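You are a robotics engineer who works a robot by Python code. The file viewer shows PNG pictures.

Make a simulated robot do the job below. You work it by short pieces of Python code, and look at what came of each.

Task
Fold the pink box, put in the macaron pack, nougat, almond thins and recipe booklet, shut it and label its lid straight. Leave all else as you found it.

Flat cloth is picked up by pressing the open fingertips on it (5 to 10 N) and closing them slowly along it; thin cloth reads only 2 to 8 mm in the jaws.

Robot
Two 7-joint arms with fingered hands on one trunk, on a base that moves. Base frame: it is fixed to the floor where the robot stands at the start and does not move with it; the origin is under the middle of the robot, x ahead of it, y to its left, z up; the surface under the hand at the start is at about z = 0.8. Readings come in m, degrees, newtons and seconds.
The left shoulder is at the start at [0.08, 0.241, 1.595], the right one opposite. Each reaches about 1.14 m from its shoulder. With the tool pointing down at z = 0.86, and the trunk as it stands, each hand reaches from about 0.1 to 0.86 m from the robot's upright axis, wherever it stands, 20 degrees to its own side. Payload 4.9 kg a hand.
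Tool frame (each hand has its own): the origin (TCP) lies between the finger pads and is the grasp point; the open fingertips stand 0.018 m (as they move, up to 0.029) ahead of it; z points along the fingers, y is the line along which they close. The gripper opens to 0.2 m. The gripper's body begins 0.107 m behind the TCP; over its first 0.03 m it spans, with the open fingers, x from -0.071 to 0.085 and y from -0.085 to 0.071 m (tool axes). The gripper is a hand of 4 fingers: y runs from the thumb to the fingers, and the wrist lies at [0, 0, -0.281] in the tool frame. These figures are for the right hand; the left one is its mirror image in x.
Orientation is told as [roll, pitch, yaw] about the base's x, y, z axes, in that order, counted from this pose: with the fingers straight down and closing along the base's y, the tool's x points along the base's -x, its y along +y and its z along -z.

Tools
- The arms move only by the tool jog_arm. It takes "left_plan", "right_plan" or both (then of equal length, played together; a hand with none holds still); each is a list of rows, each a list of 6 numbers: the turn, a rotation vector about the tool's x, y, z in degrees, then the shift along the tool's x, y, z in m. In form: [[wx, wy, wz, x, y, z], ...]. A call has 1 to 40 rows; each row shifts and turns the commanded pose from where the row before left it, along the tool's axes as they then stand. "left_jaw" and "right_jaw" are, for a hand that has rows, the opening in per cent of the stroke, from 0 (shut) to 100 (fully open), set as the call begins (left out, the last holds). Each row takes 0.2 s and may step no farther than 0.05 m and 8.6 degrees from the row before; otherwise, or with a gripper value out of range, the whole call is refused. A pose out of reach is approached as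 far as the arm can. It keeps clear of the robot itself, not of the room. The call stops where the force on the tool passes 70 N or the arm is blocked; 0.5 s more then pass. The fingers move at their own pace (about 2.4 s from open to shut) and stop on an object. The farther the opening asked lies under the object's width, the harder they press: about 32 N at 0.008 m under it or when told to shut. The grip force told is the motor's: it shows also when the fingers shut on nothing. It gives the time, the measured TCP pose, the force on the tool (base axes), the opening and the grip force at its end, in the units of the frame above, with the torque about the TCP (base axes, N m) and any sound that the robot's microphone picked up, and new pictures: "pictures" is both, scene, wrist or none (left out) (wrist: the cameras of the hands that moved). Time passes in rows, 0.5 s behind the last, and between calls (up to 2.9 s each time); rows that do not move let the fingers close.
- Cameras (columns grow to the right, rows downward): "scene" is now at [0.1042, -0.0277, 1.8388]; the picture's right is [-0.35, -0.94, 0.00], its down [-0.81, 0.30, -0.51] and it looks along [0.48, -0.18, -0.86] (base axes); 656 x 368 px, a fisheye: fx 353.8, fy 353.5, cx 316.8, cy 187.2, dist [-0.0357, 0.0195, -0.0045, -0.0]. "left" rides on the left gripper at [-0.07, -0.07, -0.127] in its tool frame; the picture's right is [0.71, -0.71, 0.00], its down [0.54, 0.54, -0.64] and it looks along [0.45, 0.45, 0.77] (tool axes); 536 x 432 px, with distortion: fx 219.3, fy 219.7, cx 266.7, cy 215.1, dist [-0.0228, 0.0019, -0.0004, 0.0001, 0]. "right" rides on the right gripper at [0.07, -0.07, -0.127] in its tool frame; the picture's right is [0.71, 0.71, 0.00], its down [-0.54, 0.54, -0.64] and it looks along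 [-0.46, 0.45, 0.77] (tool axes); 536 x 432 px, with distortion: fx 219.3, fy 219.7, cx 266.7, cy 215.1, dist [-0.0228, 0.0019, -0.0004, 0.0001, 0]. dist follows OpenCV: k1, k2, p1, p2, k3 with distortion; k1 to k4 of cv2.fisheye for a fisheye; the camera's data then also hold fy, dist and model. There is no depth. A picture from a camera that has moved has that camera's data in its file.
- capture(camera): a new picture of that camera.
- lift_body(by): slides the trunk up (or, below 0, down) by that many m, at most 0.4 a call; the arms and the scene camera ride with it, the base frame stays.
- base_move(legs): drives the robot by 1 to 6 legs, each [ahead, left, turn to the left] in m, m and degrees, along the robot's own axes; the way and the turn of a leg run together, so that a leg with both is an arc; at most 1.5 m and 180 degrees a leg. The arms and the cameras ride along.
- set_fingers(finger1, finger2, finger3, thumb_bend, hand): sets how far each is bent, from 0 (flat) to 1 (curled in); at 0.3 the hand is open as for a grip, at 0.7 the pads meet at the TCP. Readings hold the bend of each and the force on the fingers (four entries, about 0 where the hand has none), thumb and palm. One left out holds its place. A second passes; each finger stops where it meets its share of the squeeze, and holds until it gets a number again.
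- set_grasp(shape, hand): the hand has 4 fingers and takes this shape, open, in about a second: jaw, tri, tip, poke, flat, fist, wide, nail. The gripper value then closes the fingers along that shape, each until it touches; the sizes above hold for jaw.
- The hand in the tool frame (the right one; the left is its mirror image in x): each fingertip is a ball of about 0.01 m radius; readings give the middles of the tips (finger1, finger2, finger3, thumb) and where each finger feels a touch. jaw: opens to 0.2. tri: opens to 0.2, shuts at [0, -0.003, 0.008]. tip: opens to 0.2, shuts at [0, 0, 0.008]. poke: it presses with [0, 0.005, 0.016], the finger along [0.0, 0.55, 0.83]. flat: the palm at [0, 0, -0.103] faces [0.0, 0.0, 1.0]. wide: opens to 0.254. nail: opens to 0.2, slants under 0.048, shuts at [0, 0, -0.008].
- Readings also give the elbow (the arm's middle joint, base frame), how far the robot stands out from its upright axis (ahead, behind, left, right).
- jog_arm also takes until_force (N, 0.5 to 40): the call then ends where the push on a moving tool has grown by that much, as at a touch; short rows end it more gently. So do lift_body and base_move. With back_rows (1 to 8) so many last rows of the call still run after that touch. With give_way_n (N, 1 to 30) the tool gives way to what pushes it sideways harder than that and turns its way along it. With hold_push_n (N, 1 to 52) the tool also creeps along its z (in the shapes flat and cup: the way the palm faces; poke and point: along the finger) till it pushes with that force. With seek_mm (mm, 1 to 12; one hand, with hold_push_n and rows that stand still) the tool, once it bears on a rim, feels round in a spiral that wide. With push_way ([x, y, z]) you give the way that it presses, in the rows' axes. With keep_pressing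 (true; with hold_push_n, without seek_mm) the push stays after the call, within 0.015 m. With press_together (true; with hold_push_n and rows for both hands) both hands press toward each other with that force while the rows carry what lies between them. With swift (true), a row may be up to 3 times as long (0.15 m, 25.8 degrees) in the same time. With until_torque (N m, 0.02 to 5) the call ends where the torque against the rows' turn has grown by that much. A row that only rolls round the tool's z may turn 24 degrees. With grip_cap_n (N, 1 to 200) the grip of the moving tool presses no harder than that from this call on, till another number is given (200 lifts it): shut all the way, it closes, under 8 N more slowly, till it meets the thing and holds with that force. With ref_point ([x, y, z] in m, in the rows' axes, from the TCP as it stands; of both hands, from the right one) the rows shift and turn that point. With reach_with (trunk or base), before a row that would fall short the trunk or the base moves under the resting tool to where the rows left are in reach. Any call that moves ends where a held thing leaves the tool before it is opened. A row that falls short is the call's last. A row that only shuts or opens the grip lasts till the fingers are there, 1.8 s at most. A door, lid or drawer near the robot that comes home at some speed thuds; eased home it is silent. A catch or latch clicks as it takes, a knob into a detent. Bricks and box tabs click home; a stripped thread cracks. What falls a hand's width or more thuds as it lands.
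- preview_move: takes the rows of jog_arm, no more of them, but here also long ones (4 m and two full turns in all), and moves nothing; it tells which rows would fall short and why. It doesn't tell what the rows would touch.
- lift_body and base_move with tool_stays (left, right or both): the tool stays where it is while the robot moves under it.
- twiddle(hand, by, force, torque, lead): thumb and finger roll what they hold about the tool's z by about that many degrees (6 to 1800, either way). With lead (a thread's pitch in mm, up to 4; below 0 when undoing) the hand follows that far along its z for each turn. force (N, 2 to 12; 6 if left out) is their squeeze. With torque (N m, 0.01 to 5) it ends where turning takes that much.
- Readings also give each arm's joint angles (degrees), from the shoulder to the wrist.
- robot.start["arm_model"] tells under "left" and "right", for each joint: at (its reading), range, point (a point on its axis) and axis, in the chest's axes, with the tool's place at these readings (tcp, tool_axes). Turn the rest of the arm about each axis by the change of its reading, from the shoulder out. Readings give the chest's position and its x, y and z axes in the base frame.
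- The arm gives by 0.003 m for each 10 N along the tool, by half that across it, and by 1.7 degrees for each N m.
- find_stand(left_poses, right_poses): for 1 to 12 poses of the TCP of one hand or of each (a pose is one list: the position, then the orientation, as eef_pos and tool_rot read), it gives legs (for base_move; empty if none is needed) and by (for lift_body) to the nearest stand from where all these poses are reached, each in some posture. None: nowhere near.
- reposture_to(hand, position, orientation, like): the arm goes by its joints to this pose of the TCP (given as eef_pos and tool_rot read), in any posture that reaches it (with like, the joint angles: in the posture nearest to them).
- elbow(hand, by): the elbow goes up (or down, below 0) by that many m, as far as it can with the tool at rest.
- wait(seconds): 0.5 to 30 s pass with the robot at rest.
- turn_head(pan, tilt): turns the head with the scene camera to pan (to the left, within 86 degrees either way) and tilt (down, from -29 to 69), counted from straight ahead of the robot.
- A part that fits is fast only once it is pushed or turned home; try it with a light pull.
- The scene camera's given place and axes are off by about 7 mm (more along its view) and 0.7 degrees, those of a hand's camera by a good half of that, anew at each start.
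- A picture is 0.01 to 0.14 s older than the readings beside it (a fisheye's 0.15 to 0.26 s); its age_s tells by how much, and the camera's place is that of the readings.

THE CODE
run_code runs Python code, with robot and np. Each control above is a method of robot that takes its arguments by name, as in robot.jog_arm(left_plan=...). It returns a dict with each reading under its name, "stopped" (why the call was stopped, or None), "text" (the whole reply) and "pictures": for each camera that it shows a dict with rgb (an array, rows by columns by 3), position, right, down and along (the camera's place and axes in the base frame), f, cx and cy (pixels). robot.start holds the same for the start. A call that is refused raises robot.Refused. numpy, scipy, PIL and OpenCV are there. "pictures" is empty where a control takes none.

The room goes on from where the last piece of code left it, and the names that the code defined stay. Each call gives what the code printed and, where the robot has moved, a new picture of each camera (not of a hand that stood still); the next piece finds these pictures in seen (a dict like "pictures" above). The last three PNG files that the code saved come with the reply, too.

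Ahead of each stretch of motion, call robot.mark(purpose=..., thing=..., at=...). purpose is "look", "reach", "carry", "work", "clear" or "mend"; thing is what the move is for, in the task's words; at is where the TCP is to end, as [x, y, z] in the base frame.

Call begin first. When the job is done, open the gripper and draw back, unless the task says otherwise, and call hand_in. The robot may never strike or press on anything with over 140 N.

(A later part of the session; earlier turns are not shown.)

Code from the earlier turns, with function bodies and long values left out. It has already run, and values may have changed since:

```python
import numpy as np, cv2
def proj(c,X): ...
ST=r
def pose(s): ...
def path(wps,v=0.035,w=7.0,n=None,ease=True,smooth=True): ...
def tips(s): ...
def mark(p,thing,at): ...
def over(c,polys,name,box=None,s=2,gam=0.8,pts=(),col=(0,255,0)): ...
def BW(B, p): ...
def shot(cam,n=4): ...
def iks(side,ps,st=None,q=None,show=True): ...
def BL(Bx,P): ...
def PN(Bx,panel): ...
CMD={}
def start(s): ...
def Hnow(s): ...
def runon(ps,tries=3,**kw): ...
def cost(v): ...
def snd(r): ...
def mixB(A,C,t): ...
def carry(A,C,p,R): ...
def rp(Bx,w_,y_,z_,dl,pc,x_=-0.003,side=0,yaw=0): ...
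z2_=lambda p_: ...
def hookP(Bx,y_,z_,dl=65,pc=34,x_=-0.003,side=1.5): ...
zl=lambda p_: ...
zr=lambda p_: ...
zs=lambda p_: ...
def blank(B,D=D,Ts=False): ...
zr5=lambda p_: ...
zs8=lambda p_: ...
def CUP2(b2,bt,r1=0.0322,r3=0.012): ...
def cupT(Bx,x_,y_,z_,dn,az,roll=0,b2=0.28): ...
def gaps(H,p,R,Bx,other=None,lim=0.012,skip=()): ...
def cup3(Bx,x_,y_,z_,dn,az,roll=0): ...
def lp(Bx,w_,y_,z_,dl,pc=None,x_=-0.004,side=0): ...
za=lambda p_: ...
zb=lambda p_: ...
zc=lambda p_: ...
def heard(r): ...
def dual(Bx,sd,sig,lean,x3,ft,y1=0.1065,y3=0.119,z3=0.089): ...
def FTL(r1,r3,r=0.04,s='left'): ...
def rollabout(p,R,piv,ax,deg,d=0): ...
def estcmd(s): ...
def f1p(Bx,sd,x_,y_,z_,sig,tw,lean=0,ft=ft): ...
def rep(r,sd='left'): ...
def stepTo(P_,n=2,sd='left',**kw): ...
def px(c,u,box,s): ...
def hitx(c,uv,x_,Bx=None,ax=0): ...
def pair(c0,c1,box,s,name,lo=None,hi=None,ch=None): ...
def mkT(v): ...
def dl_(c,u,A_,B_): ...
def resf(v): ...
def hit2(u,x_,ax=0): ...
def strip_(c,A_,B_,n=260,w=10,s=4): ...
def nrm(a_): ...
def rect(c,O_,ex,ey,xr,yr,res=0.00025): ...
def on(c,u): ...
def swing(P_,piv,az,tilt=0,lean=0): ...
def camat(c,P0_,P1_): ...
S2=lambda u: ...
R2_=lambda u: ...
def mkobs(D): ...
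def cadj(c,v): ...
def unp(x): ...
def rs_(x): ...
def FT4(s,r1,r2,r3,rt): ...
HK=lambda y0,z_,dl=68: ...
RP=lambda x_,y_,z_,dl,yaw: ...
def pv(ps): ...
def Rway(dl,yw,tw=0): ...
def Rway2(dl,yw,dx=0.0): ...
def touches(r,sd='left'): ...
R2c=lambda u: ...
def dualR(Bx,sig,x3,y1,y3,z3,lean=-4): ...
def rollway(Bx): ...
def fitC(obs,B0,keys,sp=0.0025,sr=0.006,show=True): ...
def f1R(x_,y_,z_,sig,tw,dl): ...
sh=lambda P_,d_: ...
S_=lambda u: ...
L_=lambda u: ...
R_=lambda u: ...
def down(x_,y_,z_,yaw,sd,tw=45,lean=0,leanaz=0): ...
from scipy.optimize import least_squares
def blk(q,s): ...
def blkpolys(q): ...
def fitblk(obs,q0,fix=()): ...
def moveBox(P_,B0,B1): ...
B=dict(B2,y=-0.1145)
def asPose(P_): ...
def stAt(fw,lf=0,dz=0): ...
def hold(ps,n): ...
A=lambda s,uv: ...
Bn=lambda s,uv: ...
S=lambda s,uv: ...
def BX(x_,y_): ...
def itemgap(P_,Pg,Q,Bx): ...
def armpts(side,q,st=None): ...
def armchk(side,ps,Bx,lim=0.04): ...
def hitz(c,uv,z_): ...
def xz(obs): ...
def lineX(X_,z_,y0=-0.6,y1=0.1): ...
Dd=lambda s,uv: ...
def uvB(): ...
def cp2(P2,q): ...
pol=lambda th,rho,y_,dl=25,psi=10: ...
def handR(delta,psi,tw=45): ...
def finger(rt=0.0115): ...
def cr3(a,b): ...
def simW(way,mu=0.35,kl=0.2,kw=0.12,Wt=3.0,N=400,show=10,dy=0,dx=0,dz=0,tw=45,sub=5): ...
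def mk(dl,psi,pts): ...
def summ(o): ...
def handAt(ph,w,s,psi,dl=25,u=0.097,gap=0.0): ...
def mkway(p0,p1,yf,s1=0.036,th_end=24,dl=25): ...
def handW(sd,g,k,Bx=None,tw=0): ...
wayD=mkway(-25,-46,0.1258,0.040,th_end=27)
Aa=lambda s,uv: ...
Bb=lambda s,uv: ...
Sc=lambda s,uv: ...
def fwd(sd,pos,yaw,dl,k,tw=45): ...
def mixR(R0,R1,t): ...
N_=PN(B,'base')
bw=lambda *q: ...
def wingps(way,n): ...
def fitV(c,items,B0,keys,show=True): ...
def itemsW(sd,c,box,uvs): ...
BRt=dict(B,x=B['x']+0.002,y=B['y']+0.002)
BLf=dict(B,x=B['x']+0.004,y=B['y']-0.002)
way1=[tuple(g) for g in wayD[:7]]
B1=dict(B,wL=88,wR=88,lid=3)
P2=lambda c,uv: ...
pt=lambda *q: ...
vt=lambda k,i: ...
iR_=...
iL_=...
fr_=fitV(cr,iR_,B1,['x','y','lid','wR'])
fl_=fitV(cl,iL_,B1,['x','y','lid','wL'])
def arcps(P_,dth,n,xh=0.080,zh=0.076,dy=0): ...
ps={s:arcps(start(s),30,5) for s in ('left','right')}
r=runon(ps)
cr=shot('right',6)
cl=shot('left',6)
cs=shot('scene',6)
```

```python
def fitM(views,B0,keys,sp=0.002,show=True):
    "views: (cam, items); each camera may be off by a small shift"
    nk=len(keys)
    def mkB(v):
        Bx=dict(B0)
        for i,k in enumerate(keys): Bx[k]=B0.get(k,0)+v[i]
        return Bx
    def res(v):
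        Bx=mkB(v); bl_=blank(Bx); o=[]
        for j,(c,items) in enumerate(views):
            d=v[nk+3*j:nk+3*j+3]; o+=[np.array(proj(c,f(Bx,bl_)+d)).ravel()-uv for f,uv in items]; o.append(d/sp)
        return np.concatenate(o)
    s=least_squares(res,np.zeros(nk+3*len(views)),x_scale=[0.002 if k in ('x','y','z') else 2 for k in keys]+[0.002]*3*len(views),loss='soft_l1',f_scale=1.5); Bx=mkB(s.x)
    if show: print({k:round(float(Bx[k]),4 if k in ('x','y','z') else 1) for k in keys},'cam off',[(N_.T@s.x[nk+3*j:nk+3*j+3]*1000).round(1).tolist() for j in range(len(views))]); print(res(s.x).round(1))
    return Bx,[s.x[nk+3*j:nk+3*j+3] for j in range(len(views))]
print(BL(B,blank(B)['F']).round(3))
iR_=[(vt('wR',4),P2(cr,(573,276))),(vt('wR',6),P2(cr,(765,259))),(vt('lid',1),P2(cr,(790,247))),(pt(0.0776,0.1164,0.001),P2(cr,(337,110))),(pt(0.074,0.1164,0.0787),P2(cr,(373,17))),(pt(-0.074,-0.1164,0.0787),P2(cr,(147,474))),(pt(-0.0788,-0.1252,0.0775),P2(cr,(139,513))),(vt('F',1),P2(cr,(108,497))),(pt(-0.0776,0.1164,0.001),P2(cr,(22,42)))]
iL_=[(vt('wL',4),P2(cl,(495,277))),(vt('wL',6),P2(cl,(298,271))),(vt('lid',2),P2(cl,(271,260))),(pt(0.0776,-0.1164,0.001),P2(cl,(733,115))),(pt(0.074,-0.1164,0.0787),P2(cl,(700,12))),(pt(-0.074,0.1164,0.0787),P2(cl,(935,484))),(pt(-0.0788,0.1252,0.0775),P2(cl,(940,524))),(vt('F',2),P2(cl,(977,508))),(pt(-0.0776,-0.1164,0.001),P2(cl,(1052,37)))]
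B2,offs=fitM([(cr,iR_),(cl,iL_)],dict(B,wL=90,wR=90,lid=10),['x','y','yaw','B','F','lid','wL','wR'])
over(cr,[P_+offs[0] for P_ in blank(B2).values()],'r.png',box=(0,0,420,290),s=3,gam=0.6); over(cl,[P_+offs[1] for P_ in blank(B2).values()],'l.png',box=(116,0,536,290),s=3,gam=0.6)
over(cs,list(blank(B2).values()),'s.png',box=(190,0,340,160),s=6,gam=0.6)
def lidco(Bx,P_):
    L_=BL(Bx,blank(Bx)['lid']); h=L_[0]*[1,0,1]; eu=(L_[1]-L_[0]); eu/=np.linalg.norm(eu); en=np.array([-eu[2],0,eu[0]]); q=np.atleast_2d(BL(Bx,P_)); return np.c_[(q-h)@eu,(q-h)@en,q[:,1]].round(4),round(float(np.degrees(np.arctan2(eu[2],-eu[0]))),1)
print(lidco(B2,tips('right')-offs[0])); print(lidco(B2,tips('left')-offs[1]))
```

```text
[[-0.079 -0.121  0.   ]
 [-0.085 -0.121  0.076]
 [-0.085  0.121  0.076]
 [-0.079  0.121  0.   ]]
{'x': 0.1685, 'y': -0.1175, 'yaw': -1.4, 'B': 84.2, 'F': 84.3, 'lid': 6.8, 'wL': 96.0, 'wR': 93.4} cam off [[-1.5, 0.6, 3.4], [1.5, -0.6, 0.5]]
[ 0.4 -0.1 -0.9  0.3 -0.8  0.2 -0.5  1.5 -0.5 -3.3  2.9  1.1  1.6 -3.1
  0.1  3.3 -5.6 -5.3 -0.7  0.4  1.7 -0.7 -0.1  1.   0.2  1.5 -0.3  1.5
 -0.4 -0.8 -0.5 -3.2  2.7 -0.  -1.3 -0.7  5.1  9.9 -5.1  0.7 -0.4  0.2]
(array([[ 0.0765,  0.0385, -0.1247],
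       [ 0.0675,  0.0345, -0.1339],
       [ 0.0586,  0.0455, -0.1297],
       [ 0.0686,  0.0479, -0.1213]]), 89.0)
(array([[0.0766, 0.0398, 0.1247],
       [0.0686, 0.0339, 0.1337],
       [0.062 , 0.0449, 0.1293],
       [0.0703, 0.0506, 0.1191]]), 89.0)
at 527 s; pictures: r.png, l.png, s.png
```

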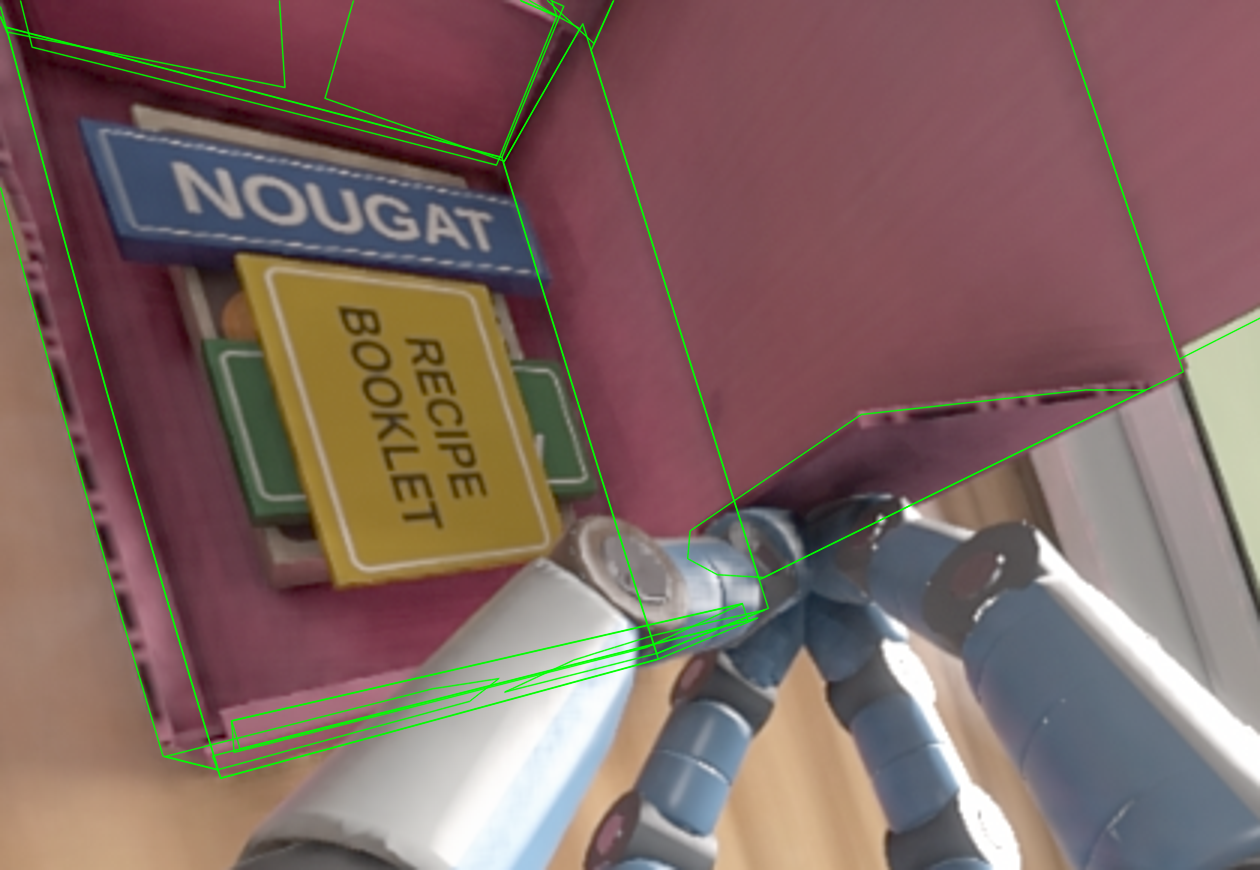

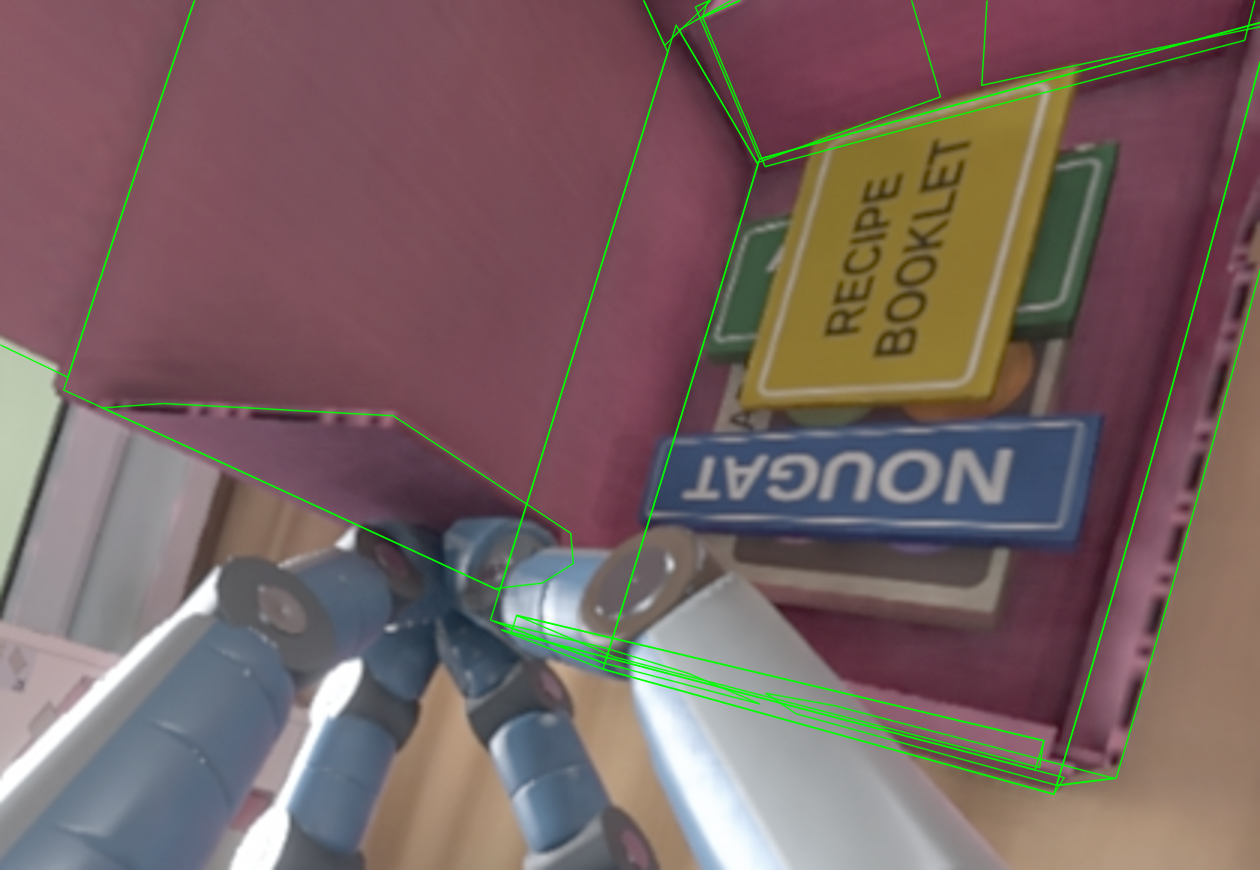

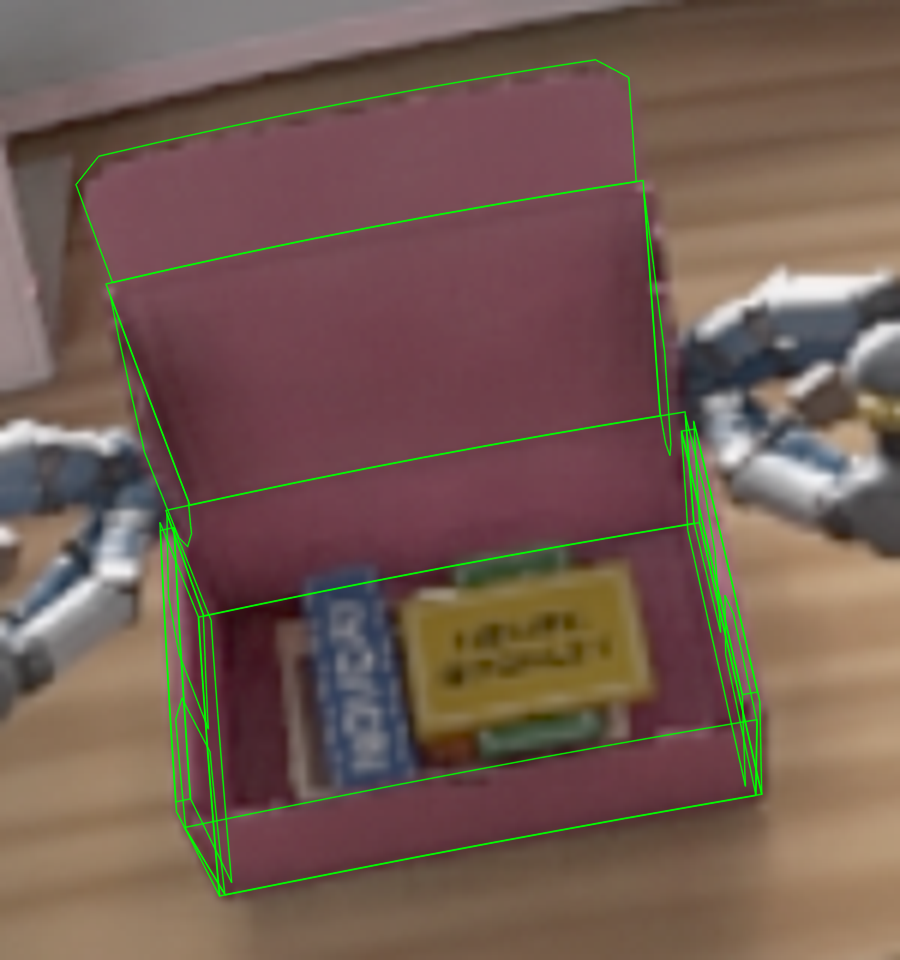

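```python
B=dict(B2); N_=PN(B,'base'); OFF={'right':offs[0],'left':offs[1]}
bw=lambda *q:np.ravel(BW(B,list(q)))
def thumbAt(sd,ph,u,v,y_,dl,psi,Bx=None,xh=None):
    "thumb tip at (u,v) of the lid standing at ph, y_ out from the middle"
    Bx=Bx or B; h=BL(Bx,blank(Bx)['lid'])[0]; a=np.radians(ph); sg=1 if sd=='left' else -1; xh=h[0] if xh is None else xh
    q=[xh-u*np.cos(a)-v*np.sin(a),sg*y_,h[2]+u*np.sin(a)-v*np.cos(a)]; R_=handW(sd,(0,0,0,dl,psi),1 if sd=='left' else 3,Bx)[1]
    return (np.ravel(BW(Bx,q))+OFF[sd]-R_@np.array(ST[sd+'_fingertips'][3]),R_)
S1=[(89,0.074,0.044,0.133,25,-46),(89,0.084,0.018,0.131,25,-46),(89,0.09,-0.003,0.1285,25,-48),(89,0.09,-0.005,0.1255,25,-57),(89,0.09,-0.005,0.1175,25,-57)]
S2=[(ph,0.09,-0.005,0.1175,25-15*k,-57-2*k) for ph,k in zip(np.linspace(89,45,7),np.linspace(0,1,7))]
ps={s:path([start(s)]+[thumbAt(s,*g) for g in S1],n=10) for s in ('left','right')}
ps2={s:path([thumbAt(s,*g) for g in S2],n=10) for s in ('left','right')}
print(pv({s:ps[s]+ps2[s] for s in ps}))
for s in ps:
    H=Hnow(s)
    for g in S1[2:4]+S2[::2]:
        g=g[:3]+(max(g[3],0.1242),)+g[4:]; Bx=dict(B,lid=95.8-g[0],wL=90,wR=90); P_=thumbAt(s,*g); print(s,np.round(g,3),gaps(H,P_[0]-OFF[s],P_[1],Bx,None,lim=0.02))
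    iks(s,[ps2[s][-1]])
```

```text
every row is in reach
left [ 89.      0.09   -0.003   0.128  25.    -48.   ] {'lid:f1': 14, 'lid:f3': 16, 'lid:th': 6, 'wL:f1': 14, 'wL:f3': 16, 'wL:th': 6}
left [ 89.      0.09   -0.005   0.126  25.    -57.   ] {'lid:f1': 13, 'lid:f3': 14, 'lid:th': 3, 'wL:f1': 13, 'wL:f3': 14, 'wL:th': 1}
left [ 89.      0.09   -0.005   0.124  25.    -57.   ] {'lid:f1': 12, 'lid:f3': 13, 'lid:th': 2, 'wL:f1': 12, 'wL:f3': 13, 'wL:th': -1}
left [ 74.333   0.09   -0.005   0.124  20.    -57.667] {'lid:f1': 13, 'lid:f3': 12, 'lid:th': 2, 'wL:f1': 13, 'wL:f3': 12, 'wL:th': 0}
left [ 59.667   0.09   -0.005   0.124  15.    -58.333] {'lid:f1': 13, 'lid:f3': 11, 'lid:th': 2, 'wL:f1': 13, 'wL:f3': 11, 'wL:th': 0}
left [ 45.      0.09   -0.005   0.124  10.    -59.   ] {'lid:f1': 14, 'lid:f3': 10, 'lid:th': 1, 'wL:f1': 14, 'wL:f3': 10, 'wL:th': 0}
left ik [ 104.   32. -124.  114.   50.  -16.   66.] err 0.0001
right [ 89.      0.09   -0.003   0.128  25.    -48.   ] {'lid:f1': 12, 'lid:f3': 15, 'lid:th': 6, 'wR:f1': 12, 'wR:f3': 15, 'wR:th': 6}
right [ 89.      0.09   -0.005   0.126  25.    -57.   ] {'lid:f1': 11, 'lid:f3': 12, 'lid:th': 3, 'wR:f1': 11, 'wR:f3': 12, 'wR:th': 3}
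right [ 89.      0.09   -0.005   0.124  25.    -57.   ] {'lid:f1': 10, 'lid:f3': 11, 'lid:th': 2, 'wR:f1': 10, 'wR:f3': 11, 'wR:th': 2}
right [ 74.333   0.09   -0.005   0.124  20.    -57.667] {'lid:f1': 11, 'lid:f3': 10, 'lid:th': 2, 'wR:f1': 11, 'wR:f3': 10, 'wR:th': 2}
right [ 59.667   0.09   -0.005   0.124  15.    -58.333] {'lid:f1': 12, 'lid:f2': 20, 'lid:f3': 9, 'lid:th': 2, 'wR:f1': 12, 'wR:f2': 20, 'wR:f3': 9, 'wR:th': 2}
right [ 45.      0.09   -0.005   0.124  10.    -59.   ] {'lid:f1': 12, 'lid:f2': 19, 'lid:f3': 9, 'lid:th': 2, 'wR:f1': 12, 'wR:f2': 19, 'wR:f3': 9, 'wR:th': 2}
right ik [ 106.   30. -129.  116.   23.  -16.   90.] err 0.0002
at 527 s; pictures: scene
```

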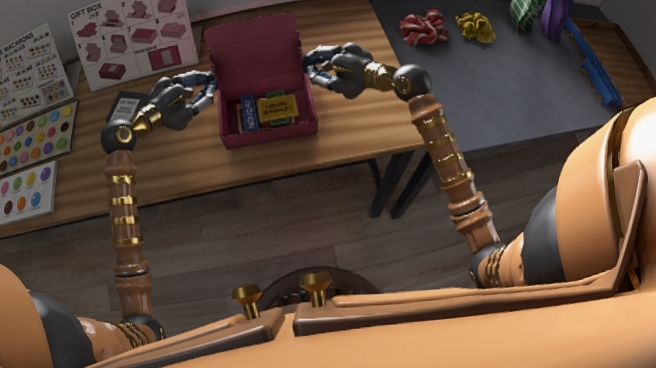

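```python
S1=[(89,0.074,0.044,0.133,25,-46),(89,0.084,0.018,0.131,25,-46),(89,0.09,-0.004,0.1285,25,-48),(89,0.09,-0.007,0.126,25,-57),(89,0.09,-0.007,0.122,25,-57)]
ps={s:path([start(s)]+[thumbAt(s,*g) for g in S1],n=9) for s in ('left','right')}
mark('mend','lid and its wings, gripped anew at the corners after the fingertips slid',ps['right'][-1][0])
r=runon(ps,grip_cap_n=200); print(heard(r))
for s in ('left','right'): print(s,lidco(B,tips(s)-OFF[s])[0].tolist())
cr=shot('right',6); cl=shot('left',6); cs=shot('scene',6); Bx=dict(B,wL=90,wR=90)
over(cs,list(blank(Bx).values()),'s.png',box=(190,0,340,160),s=6,gam=0.6); over(cr,[P_+OFF['right'] for P_ in blank(Bx).values()],'r.png',s=2,gam=0.6); over(cl,[P_+OFF['left'] for P_ in blank(Bx).values()],'l.png',s=2,gam=0.6)
```

```text
err left [-1.3  1.2 -0.4] 0.7
  err right [0.1 0.2 0.6] 0.3
t 529.3 stopped: None
  left [0.2629 0.0155 0.1735] F(table) [-0.7  1.9 -0.1] w 0.0 ff [0.1, 0.0, 0.0, 0.0, 1.1, 0.0] q [81, 13, -83, 113, 44, -56, 60]
  right [ 0.2531 -0.252   0.178 ] F(table) [-0.5 -3.  -0.3] w 0.0004 ff [0.1, 0.0, 0.0, 0.0, 0.8, 0.0] q [86, 13, -94, 116, 35, -52, 69]
    left_touch : [None, None, None, [-0.0032, -0.0536, -0.0335]]
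    right_touch : [None, None, None, [0.0032, -0.0467, -0.0304]]
[]
left [[0.0952, -0.0149, 0.1302], [0.0878, -0.0194, 0.1404], [0.0826, -0.0101, 0.1334], [0.0899, -0.0057, 0.1225]]
right [[0.0978, -0.0161, -0.1257], [0.0887, -0.0155, -0.1355], [0.082, -0.0075, -0.1324], [0.0907, -0.0062, -0.1228]]
at 529 s; pictures: scene, right, left, s.png, r.png, l.png
```

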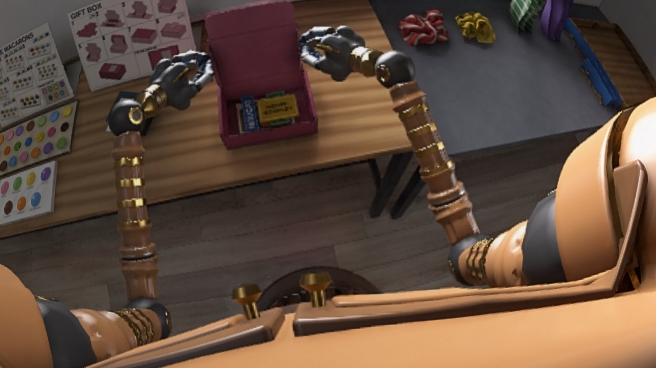

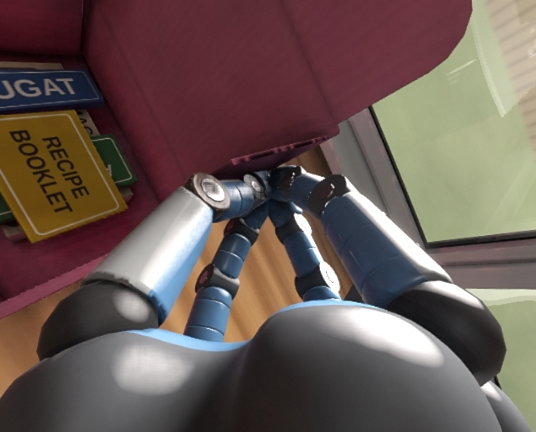

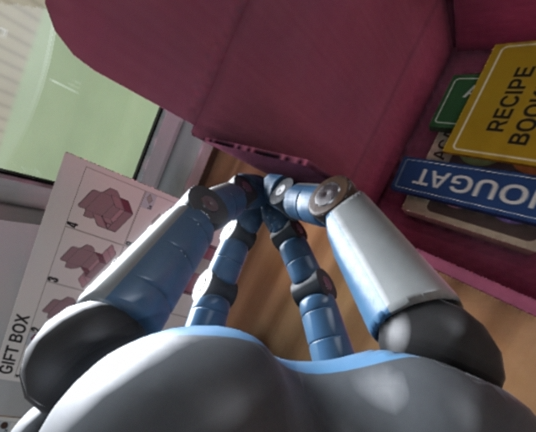

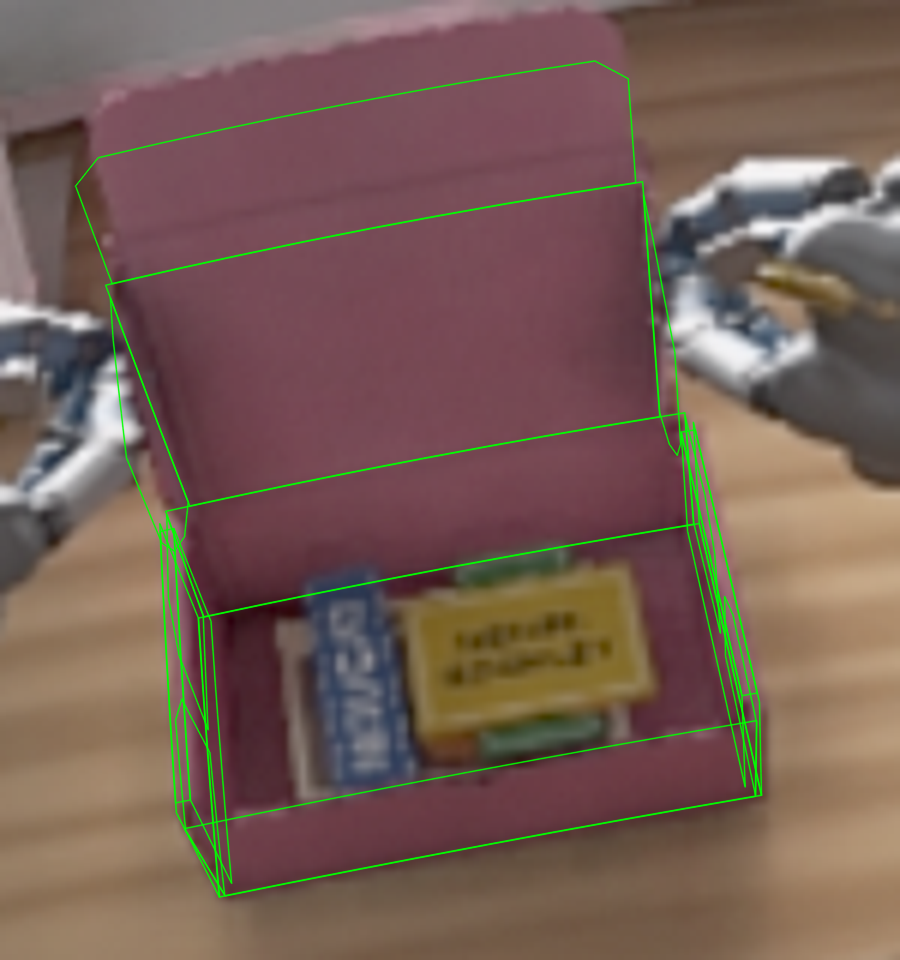

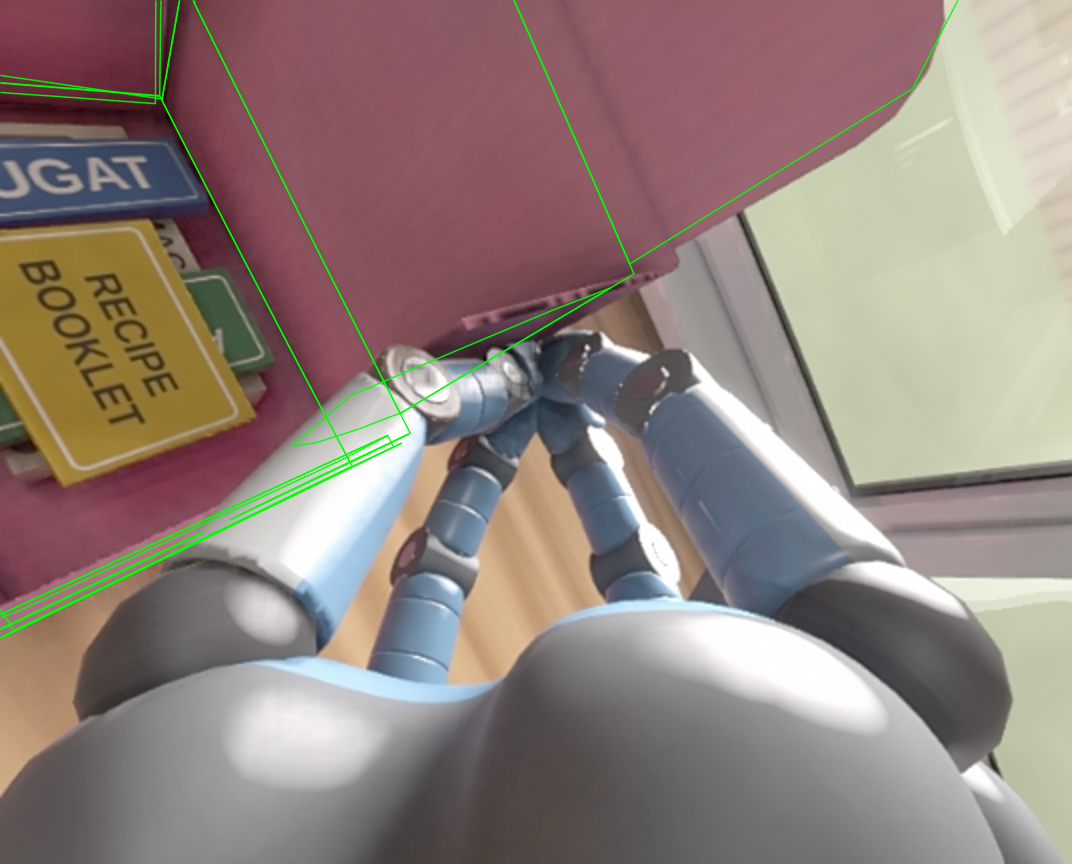

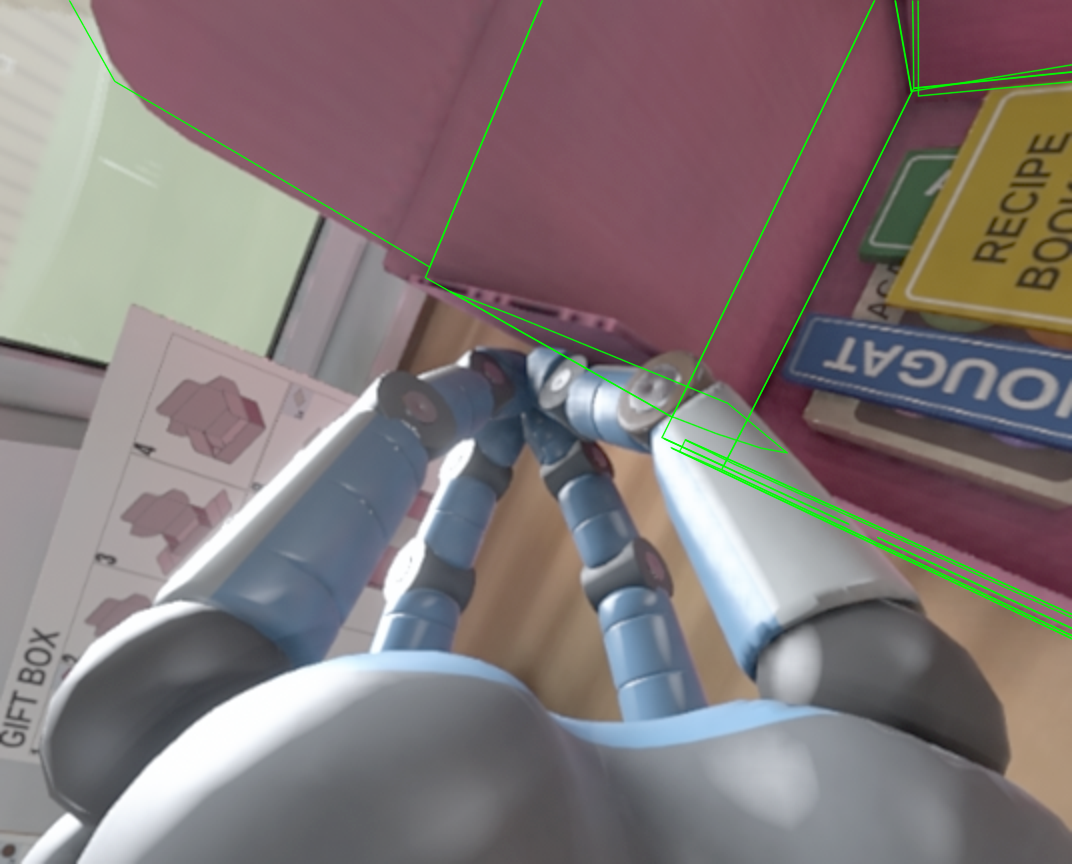

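```python
iR_=[(vt('wR',4),P2(cr,(466,323))),(vt('wR',6),P2(cr,(650,276))),(vt('lid',1),P2(cr,(678,264)))]
iL_=[(vt('wL',4),P2(cl,(615,321))),(vt('wL',6),P2(cl,(410,279))),(vt('lid',2),P2(cl,(386,266)))]
sh_=lambda it,o:[((lambda Bx,b,f=f:f(Bx,b)+o),uv) for f,uv in it]
B3,o3=fitM([(cr,sh_(iR_,OFF['right'])),(cl,sh_(iL_,OFF['left']))],dict(B,lid=0),['lid','wL','wR'],sp=0.0007)
for s in ('left','right'): print(s,lidco(B3,tips(s)-OFF[s]))
over(cr,[P_+OFF['right'] for P_ in blank(B3).values()],'r.png',box=(170,100,370,240),s=5,gam=0.6); over(cl,[P_+OFF['left'] for P_ in blank(B3).values()],'l.png',box=(170,100,370,240),s=5,gam=0.6)
```

```text
{'lid': -4.5, 'wL': 95.2, 'wR': 93.9} cam off [[0.5, -0.3, 0.2], [-0.6, -0.3, -0.3]]
[-0.8  0.3  1.6 -0.1 -1.  -0.3  0.6 -0.6  0.3 -0.7 -0.2  0.1  0.1 -0.
  0.3 -1.  -0.2 -0.4]
left (array([[ 0.0962,  0.0041,  0.1302],
       [ 0.0899, -0.0018,  0.1404],
       [ 0.083 ,  0.0064,  0.1334],
       [ 0.0893,  0.0121,  0.1225]]), 100.3)
right (array([[ 0.099 ,  0.0034, -0.1257],
       [ 0.09  ,  0.0022, -0.1355],
       [ 0.0818,  0.0087, -0.1324],
       [ 0.0902,  0.0118, -0.1228]]), 100.3)
at 529 s; pictures: r.png, l.png
```

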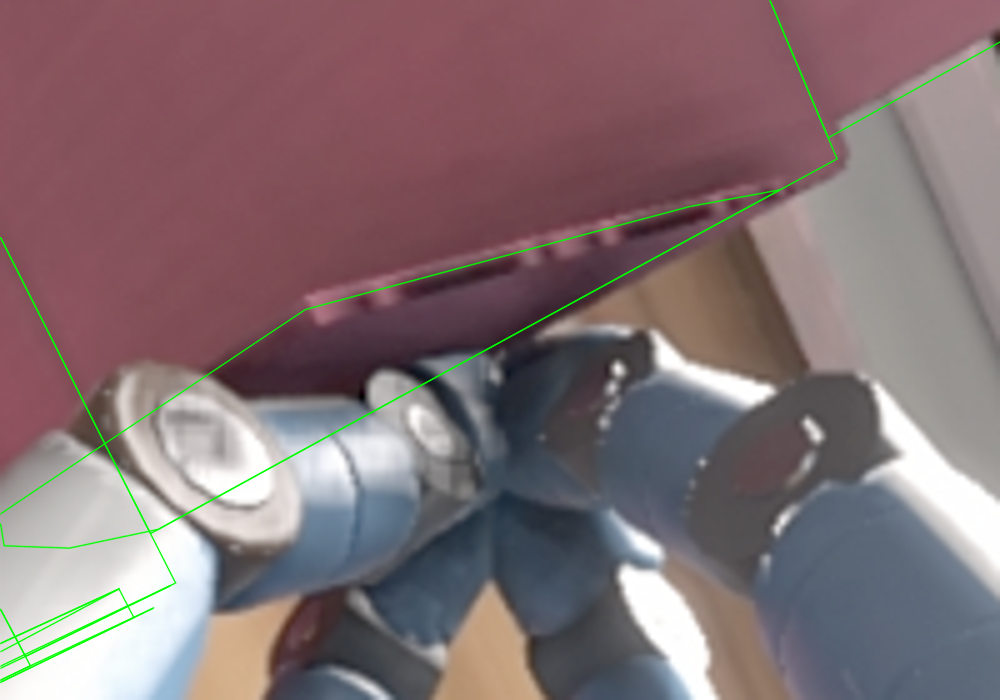

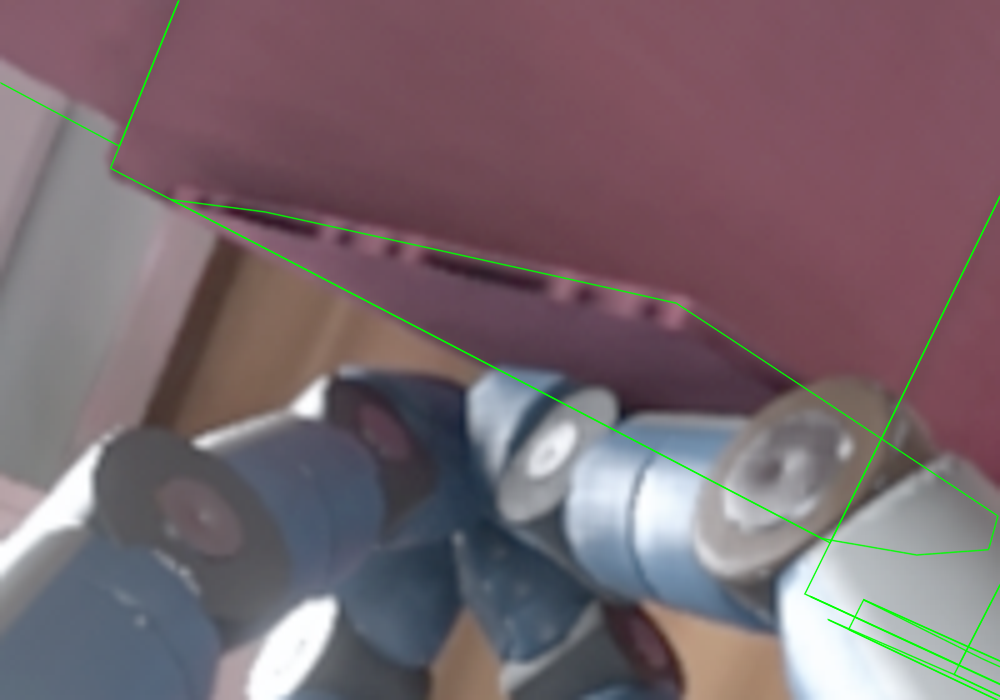

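```python
B=dict(B3); estcmd('left'); estcmd('right')
S1=[(100.3,0.09,0.009,0.1265,25,-56),(100.3,0.09,-0.006,0.1265,25,-55.5),(100.3,0.09,-0.0065,0.123,25,-55.5),(100.3,0.09,-0.0065,0.115,25,-55.5)]
ps={s:path([start(s)]+[thumbAt(s,*g) for g in S1],n=6) for s in ('left','right')}
r=runon(ps); print(heard(r))
for s in ('left','right'): print(s,lidco(B,tips(s)-OFF[s])[0].tolist(),np.round(ST[s+'_fingertips'][3],4))
cr=shot('right',6); cl=shot('left',6); cs=shot('scene',6)
over(cs,list(blank(B).values()),'s.png',box=(190,0,340,160),s=6,gam=0.6)
over(cr,[P_+OFF['right'] for P_ in blank(B).values()],'r.png',box=(60,20,400,260),s=3,gam=0.6); over(cl,[P_+OFF['left'] for P_ in blank(B).values()],'l.png',box=(140,20,480,260),s=3,gam=0.6)
```

```text
err left [2.6 7.1 0. ] 0.4
  err right [ 1.9 -7.1 -2.3] 0.6
t 530.8 stopped: None
  left [0.2839 0.0147 0.1709] F(table) [-0.2 12.7 -2.3] w 0.0 ff [0.1, 0.1, 0.1, 0.0, 1.1, 0.0] q [74, 17, -80, 110, 45, -52, 62]
  right [ 0.2733 -0.2517  0.1723] F(table) [ -0.3 -12.5   0.7] w 0.0004 ff [0.0, 0.0, 0.1, 0.0, 0.0, 0.0] q [76, 16, -86, 113, 36, -51, 70]
    left_touch : [None, None, None, [-0.0031, -0.0584, -0.0394]]
[]
left [[0.0971, -0.0178, 0.1304], [0.0912, -0.023, 0.1399], [0.085, -0.0146, 0.1344], [0.0901, -0.0092, 0.1239]] [ 0.     -0.009   0.0079]
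right [[0.0976, -0.0175, -0.1268], [0.0888, -0.0204, -0.135], [0.0798, -0.0121, -0.1316], [0.0873, -0.0086, -0.1233]] [-0.0014 -0.0068  0.0073]
at 531 s; pictures: scene, right, left, s.png, r.png, l.png
```

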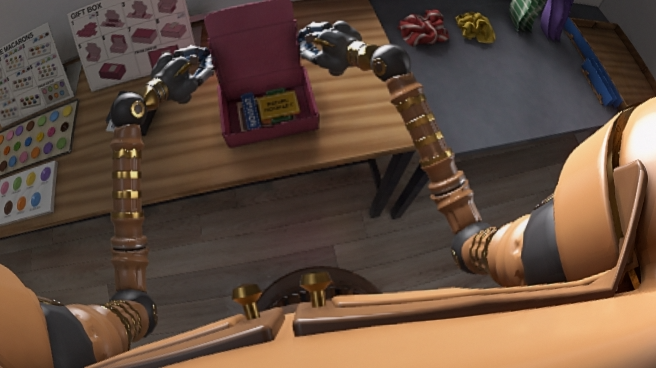

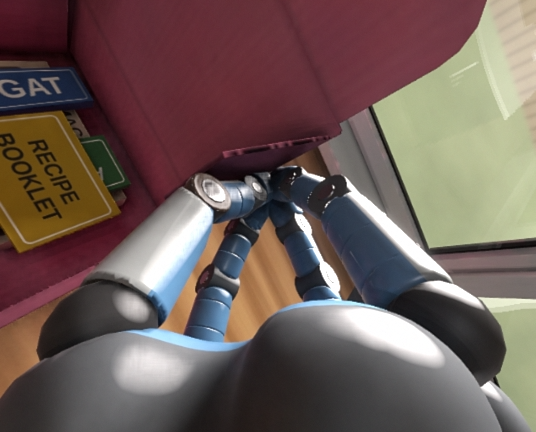

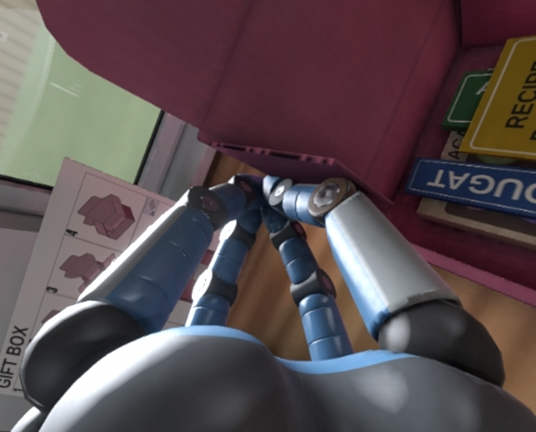

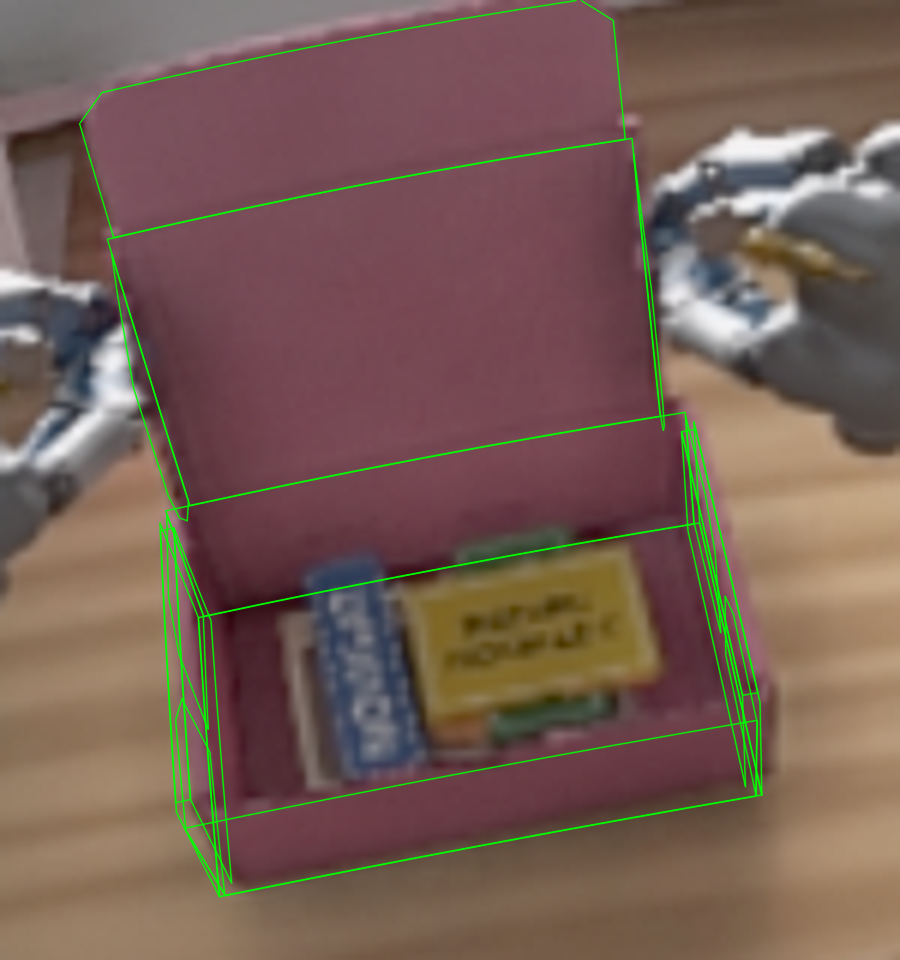

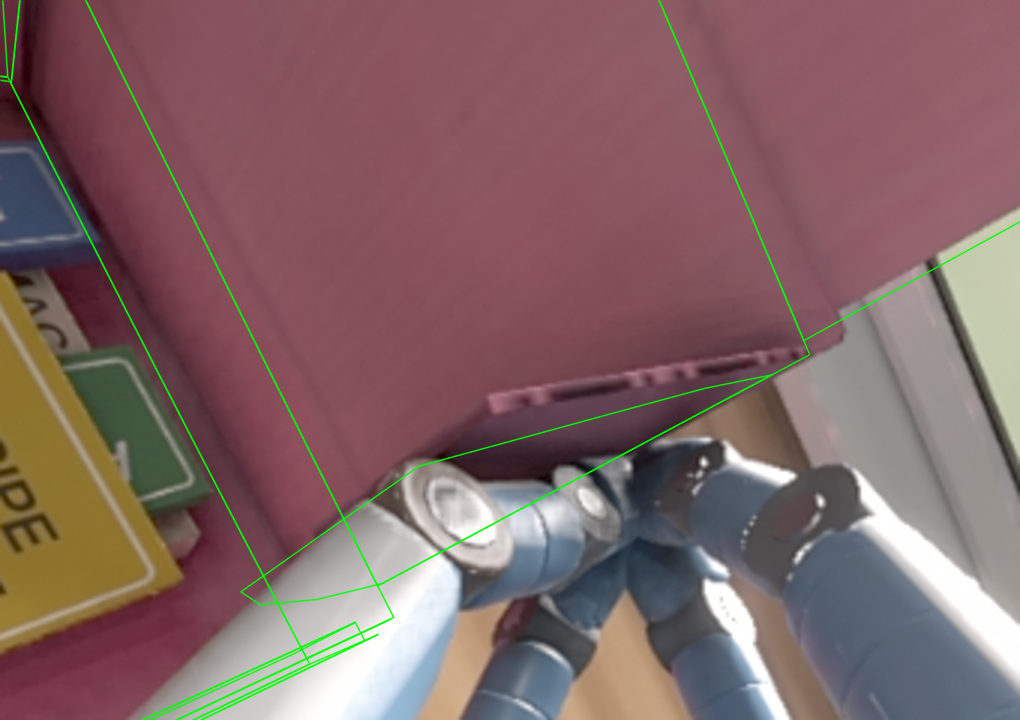

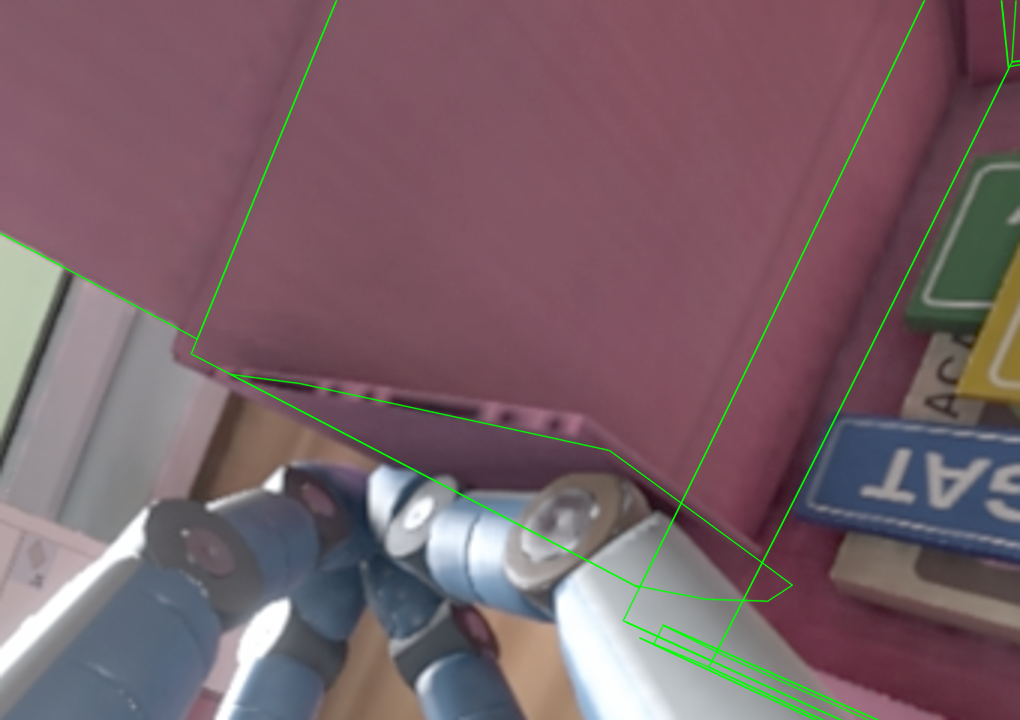

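```python
R3=lambda uv:px(cr,uv,(60,20),3); L3=lambda uv:px(cl,uv,(140,20),3); S6=lambda uv:px(cs,uv,(190,0),6)
iR_=[(vt('wR',4),R3((490,403))),(vt('wR',6),R3((808,352))),(vt('lid',1),R3((843,333))),(pt(0.0776,0.1164,0.001),R3((25,88)))]
iL_=[(vt('wL',4),L3((582,422))),(vt('wL',6),L3((222,375))),(vt('lid',2),L3((176,353))),(pt(0.0776,-0.1164,0.001),L3((966,80)))]
iS_=[(vt('F',3),S6((237,886))),(vt('F',0),S6((776,776)))]
B3,o3=fitM([(cr,sh_(iR_,OFF['right'])),(cl,sh_(iL_,OFF['left'])),(cs,iS_)],B,['x','y','yaw','lid','wL','wR'],sp=0.001)
for s in ('left','right'): print(s,lidco(B3,tips(s)-OFF[s]))
over(cr,[P_+OFF['right'] for P_ in blank(B3).values()],'r.png',s=2,gam=0.6); over(cl,[P_+OFF['left'] for P_ in blank(B3).values()],'l.png',s=2,gam=0.6); over(cs,list(blank(B3).values()),'s.png',box=(190,0,340,160),s=6,gam=0.6)
```

```text
{'x': 0.1762, 'y': -0.121, 'yaw': 0.8, 'lid': -4.9, 'wL': 95.4, 'wR': 98.9} cam off [[0.3, 0.6, 1.8], [0.0, -0.3, 0.1], [-0.3, -0.3, -0.1]]
[ 0.2 -0.1 -0.6  0.3  0.  -0.1 -0.2  0.9  0.4  0.5  1.8  0.1  0.  -1.4
 -0.4  0.9  0.3  0.1  0.4 -0.  -0.3  0.1  0.3  0.1 -1.9 -0.9 -0.4 -0.2
 -0.1]
left (array([[ 0.0967, -0.0144,  0.1294],
       [ 0.0909, -0.02  ,  0.1387],
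       [ 0.0846, -0.0114,  0.1335],
       [ 0.0895, -0.0056,  0.1232]]), 100.7)
right (array([[ 0.0954, -0.0045, -0.1276],
       [ 0.0866, -0.0072, -0.136 ],
       [ 0.0775,  0.001 , -0.1322],
       [ 0.0851,  0.0042, -0.1238]]), 100.7)
at 531 s; pictures: r.png, l.png, s.png
```

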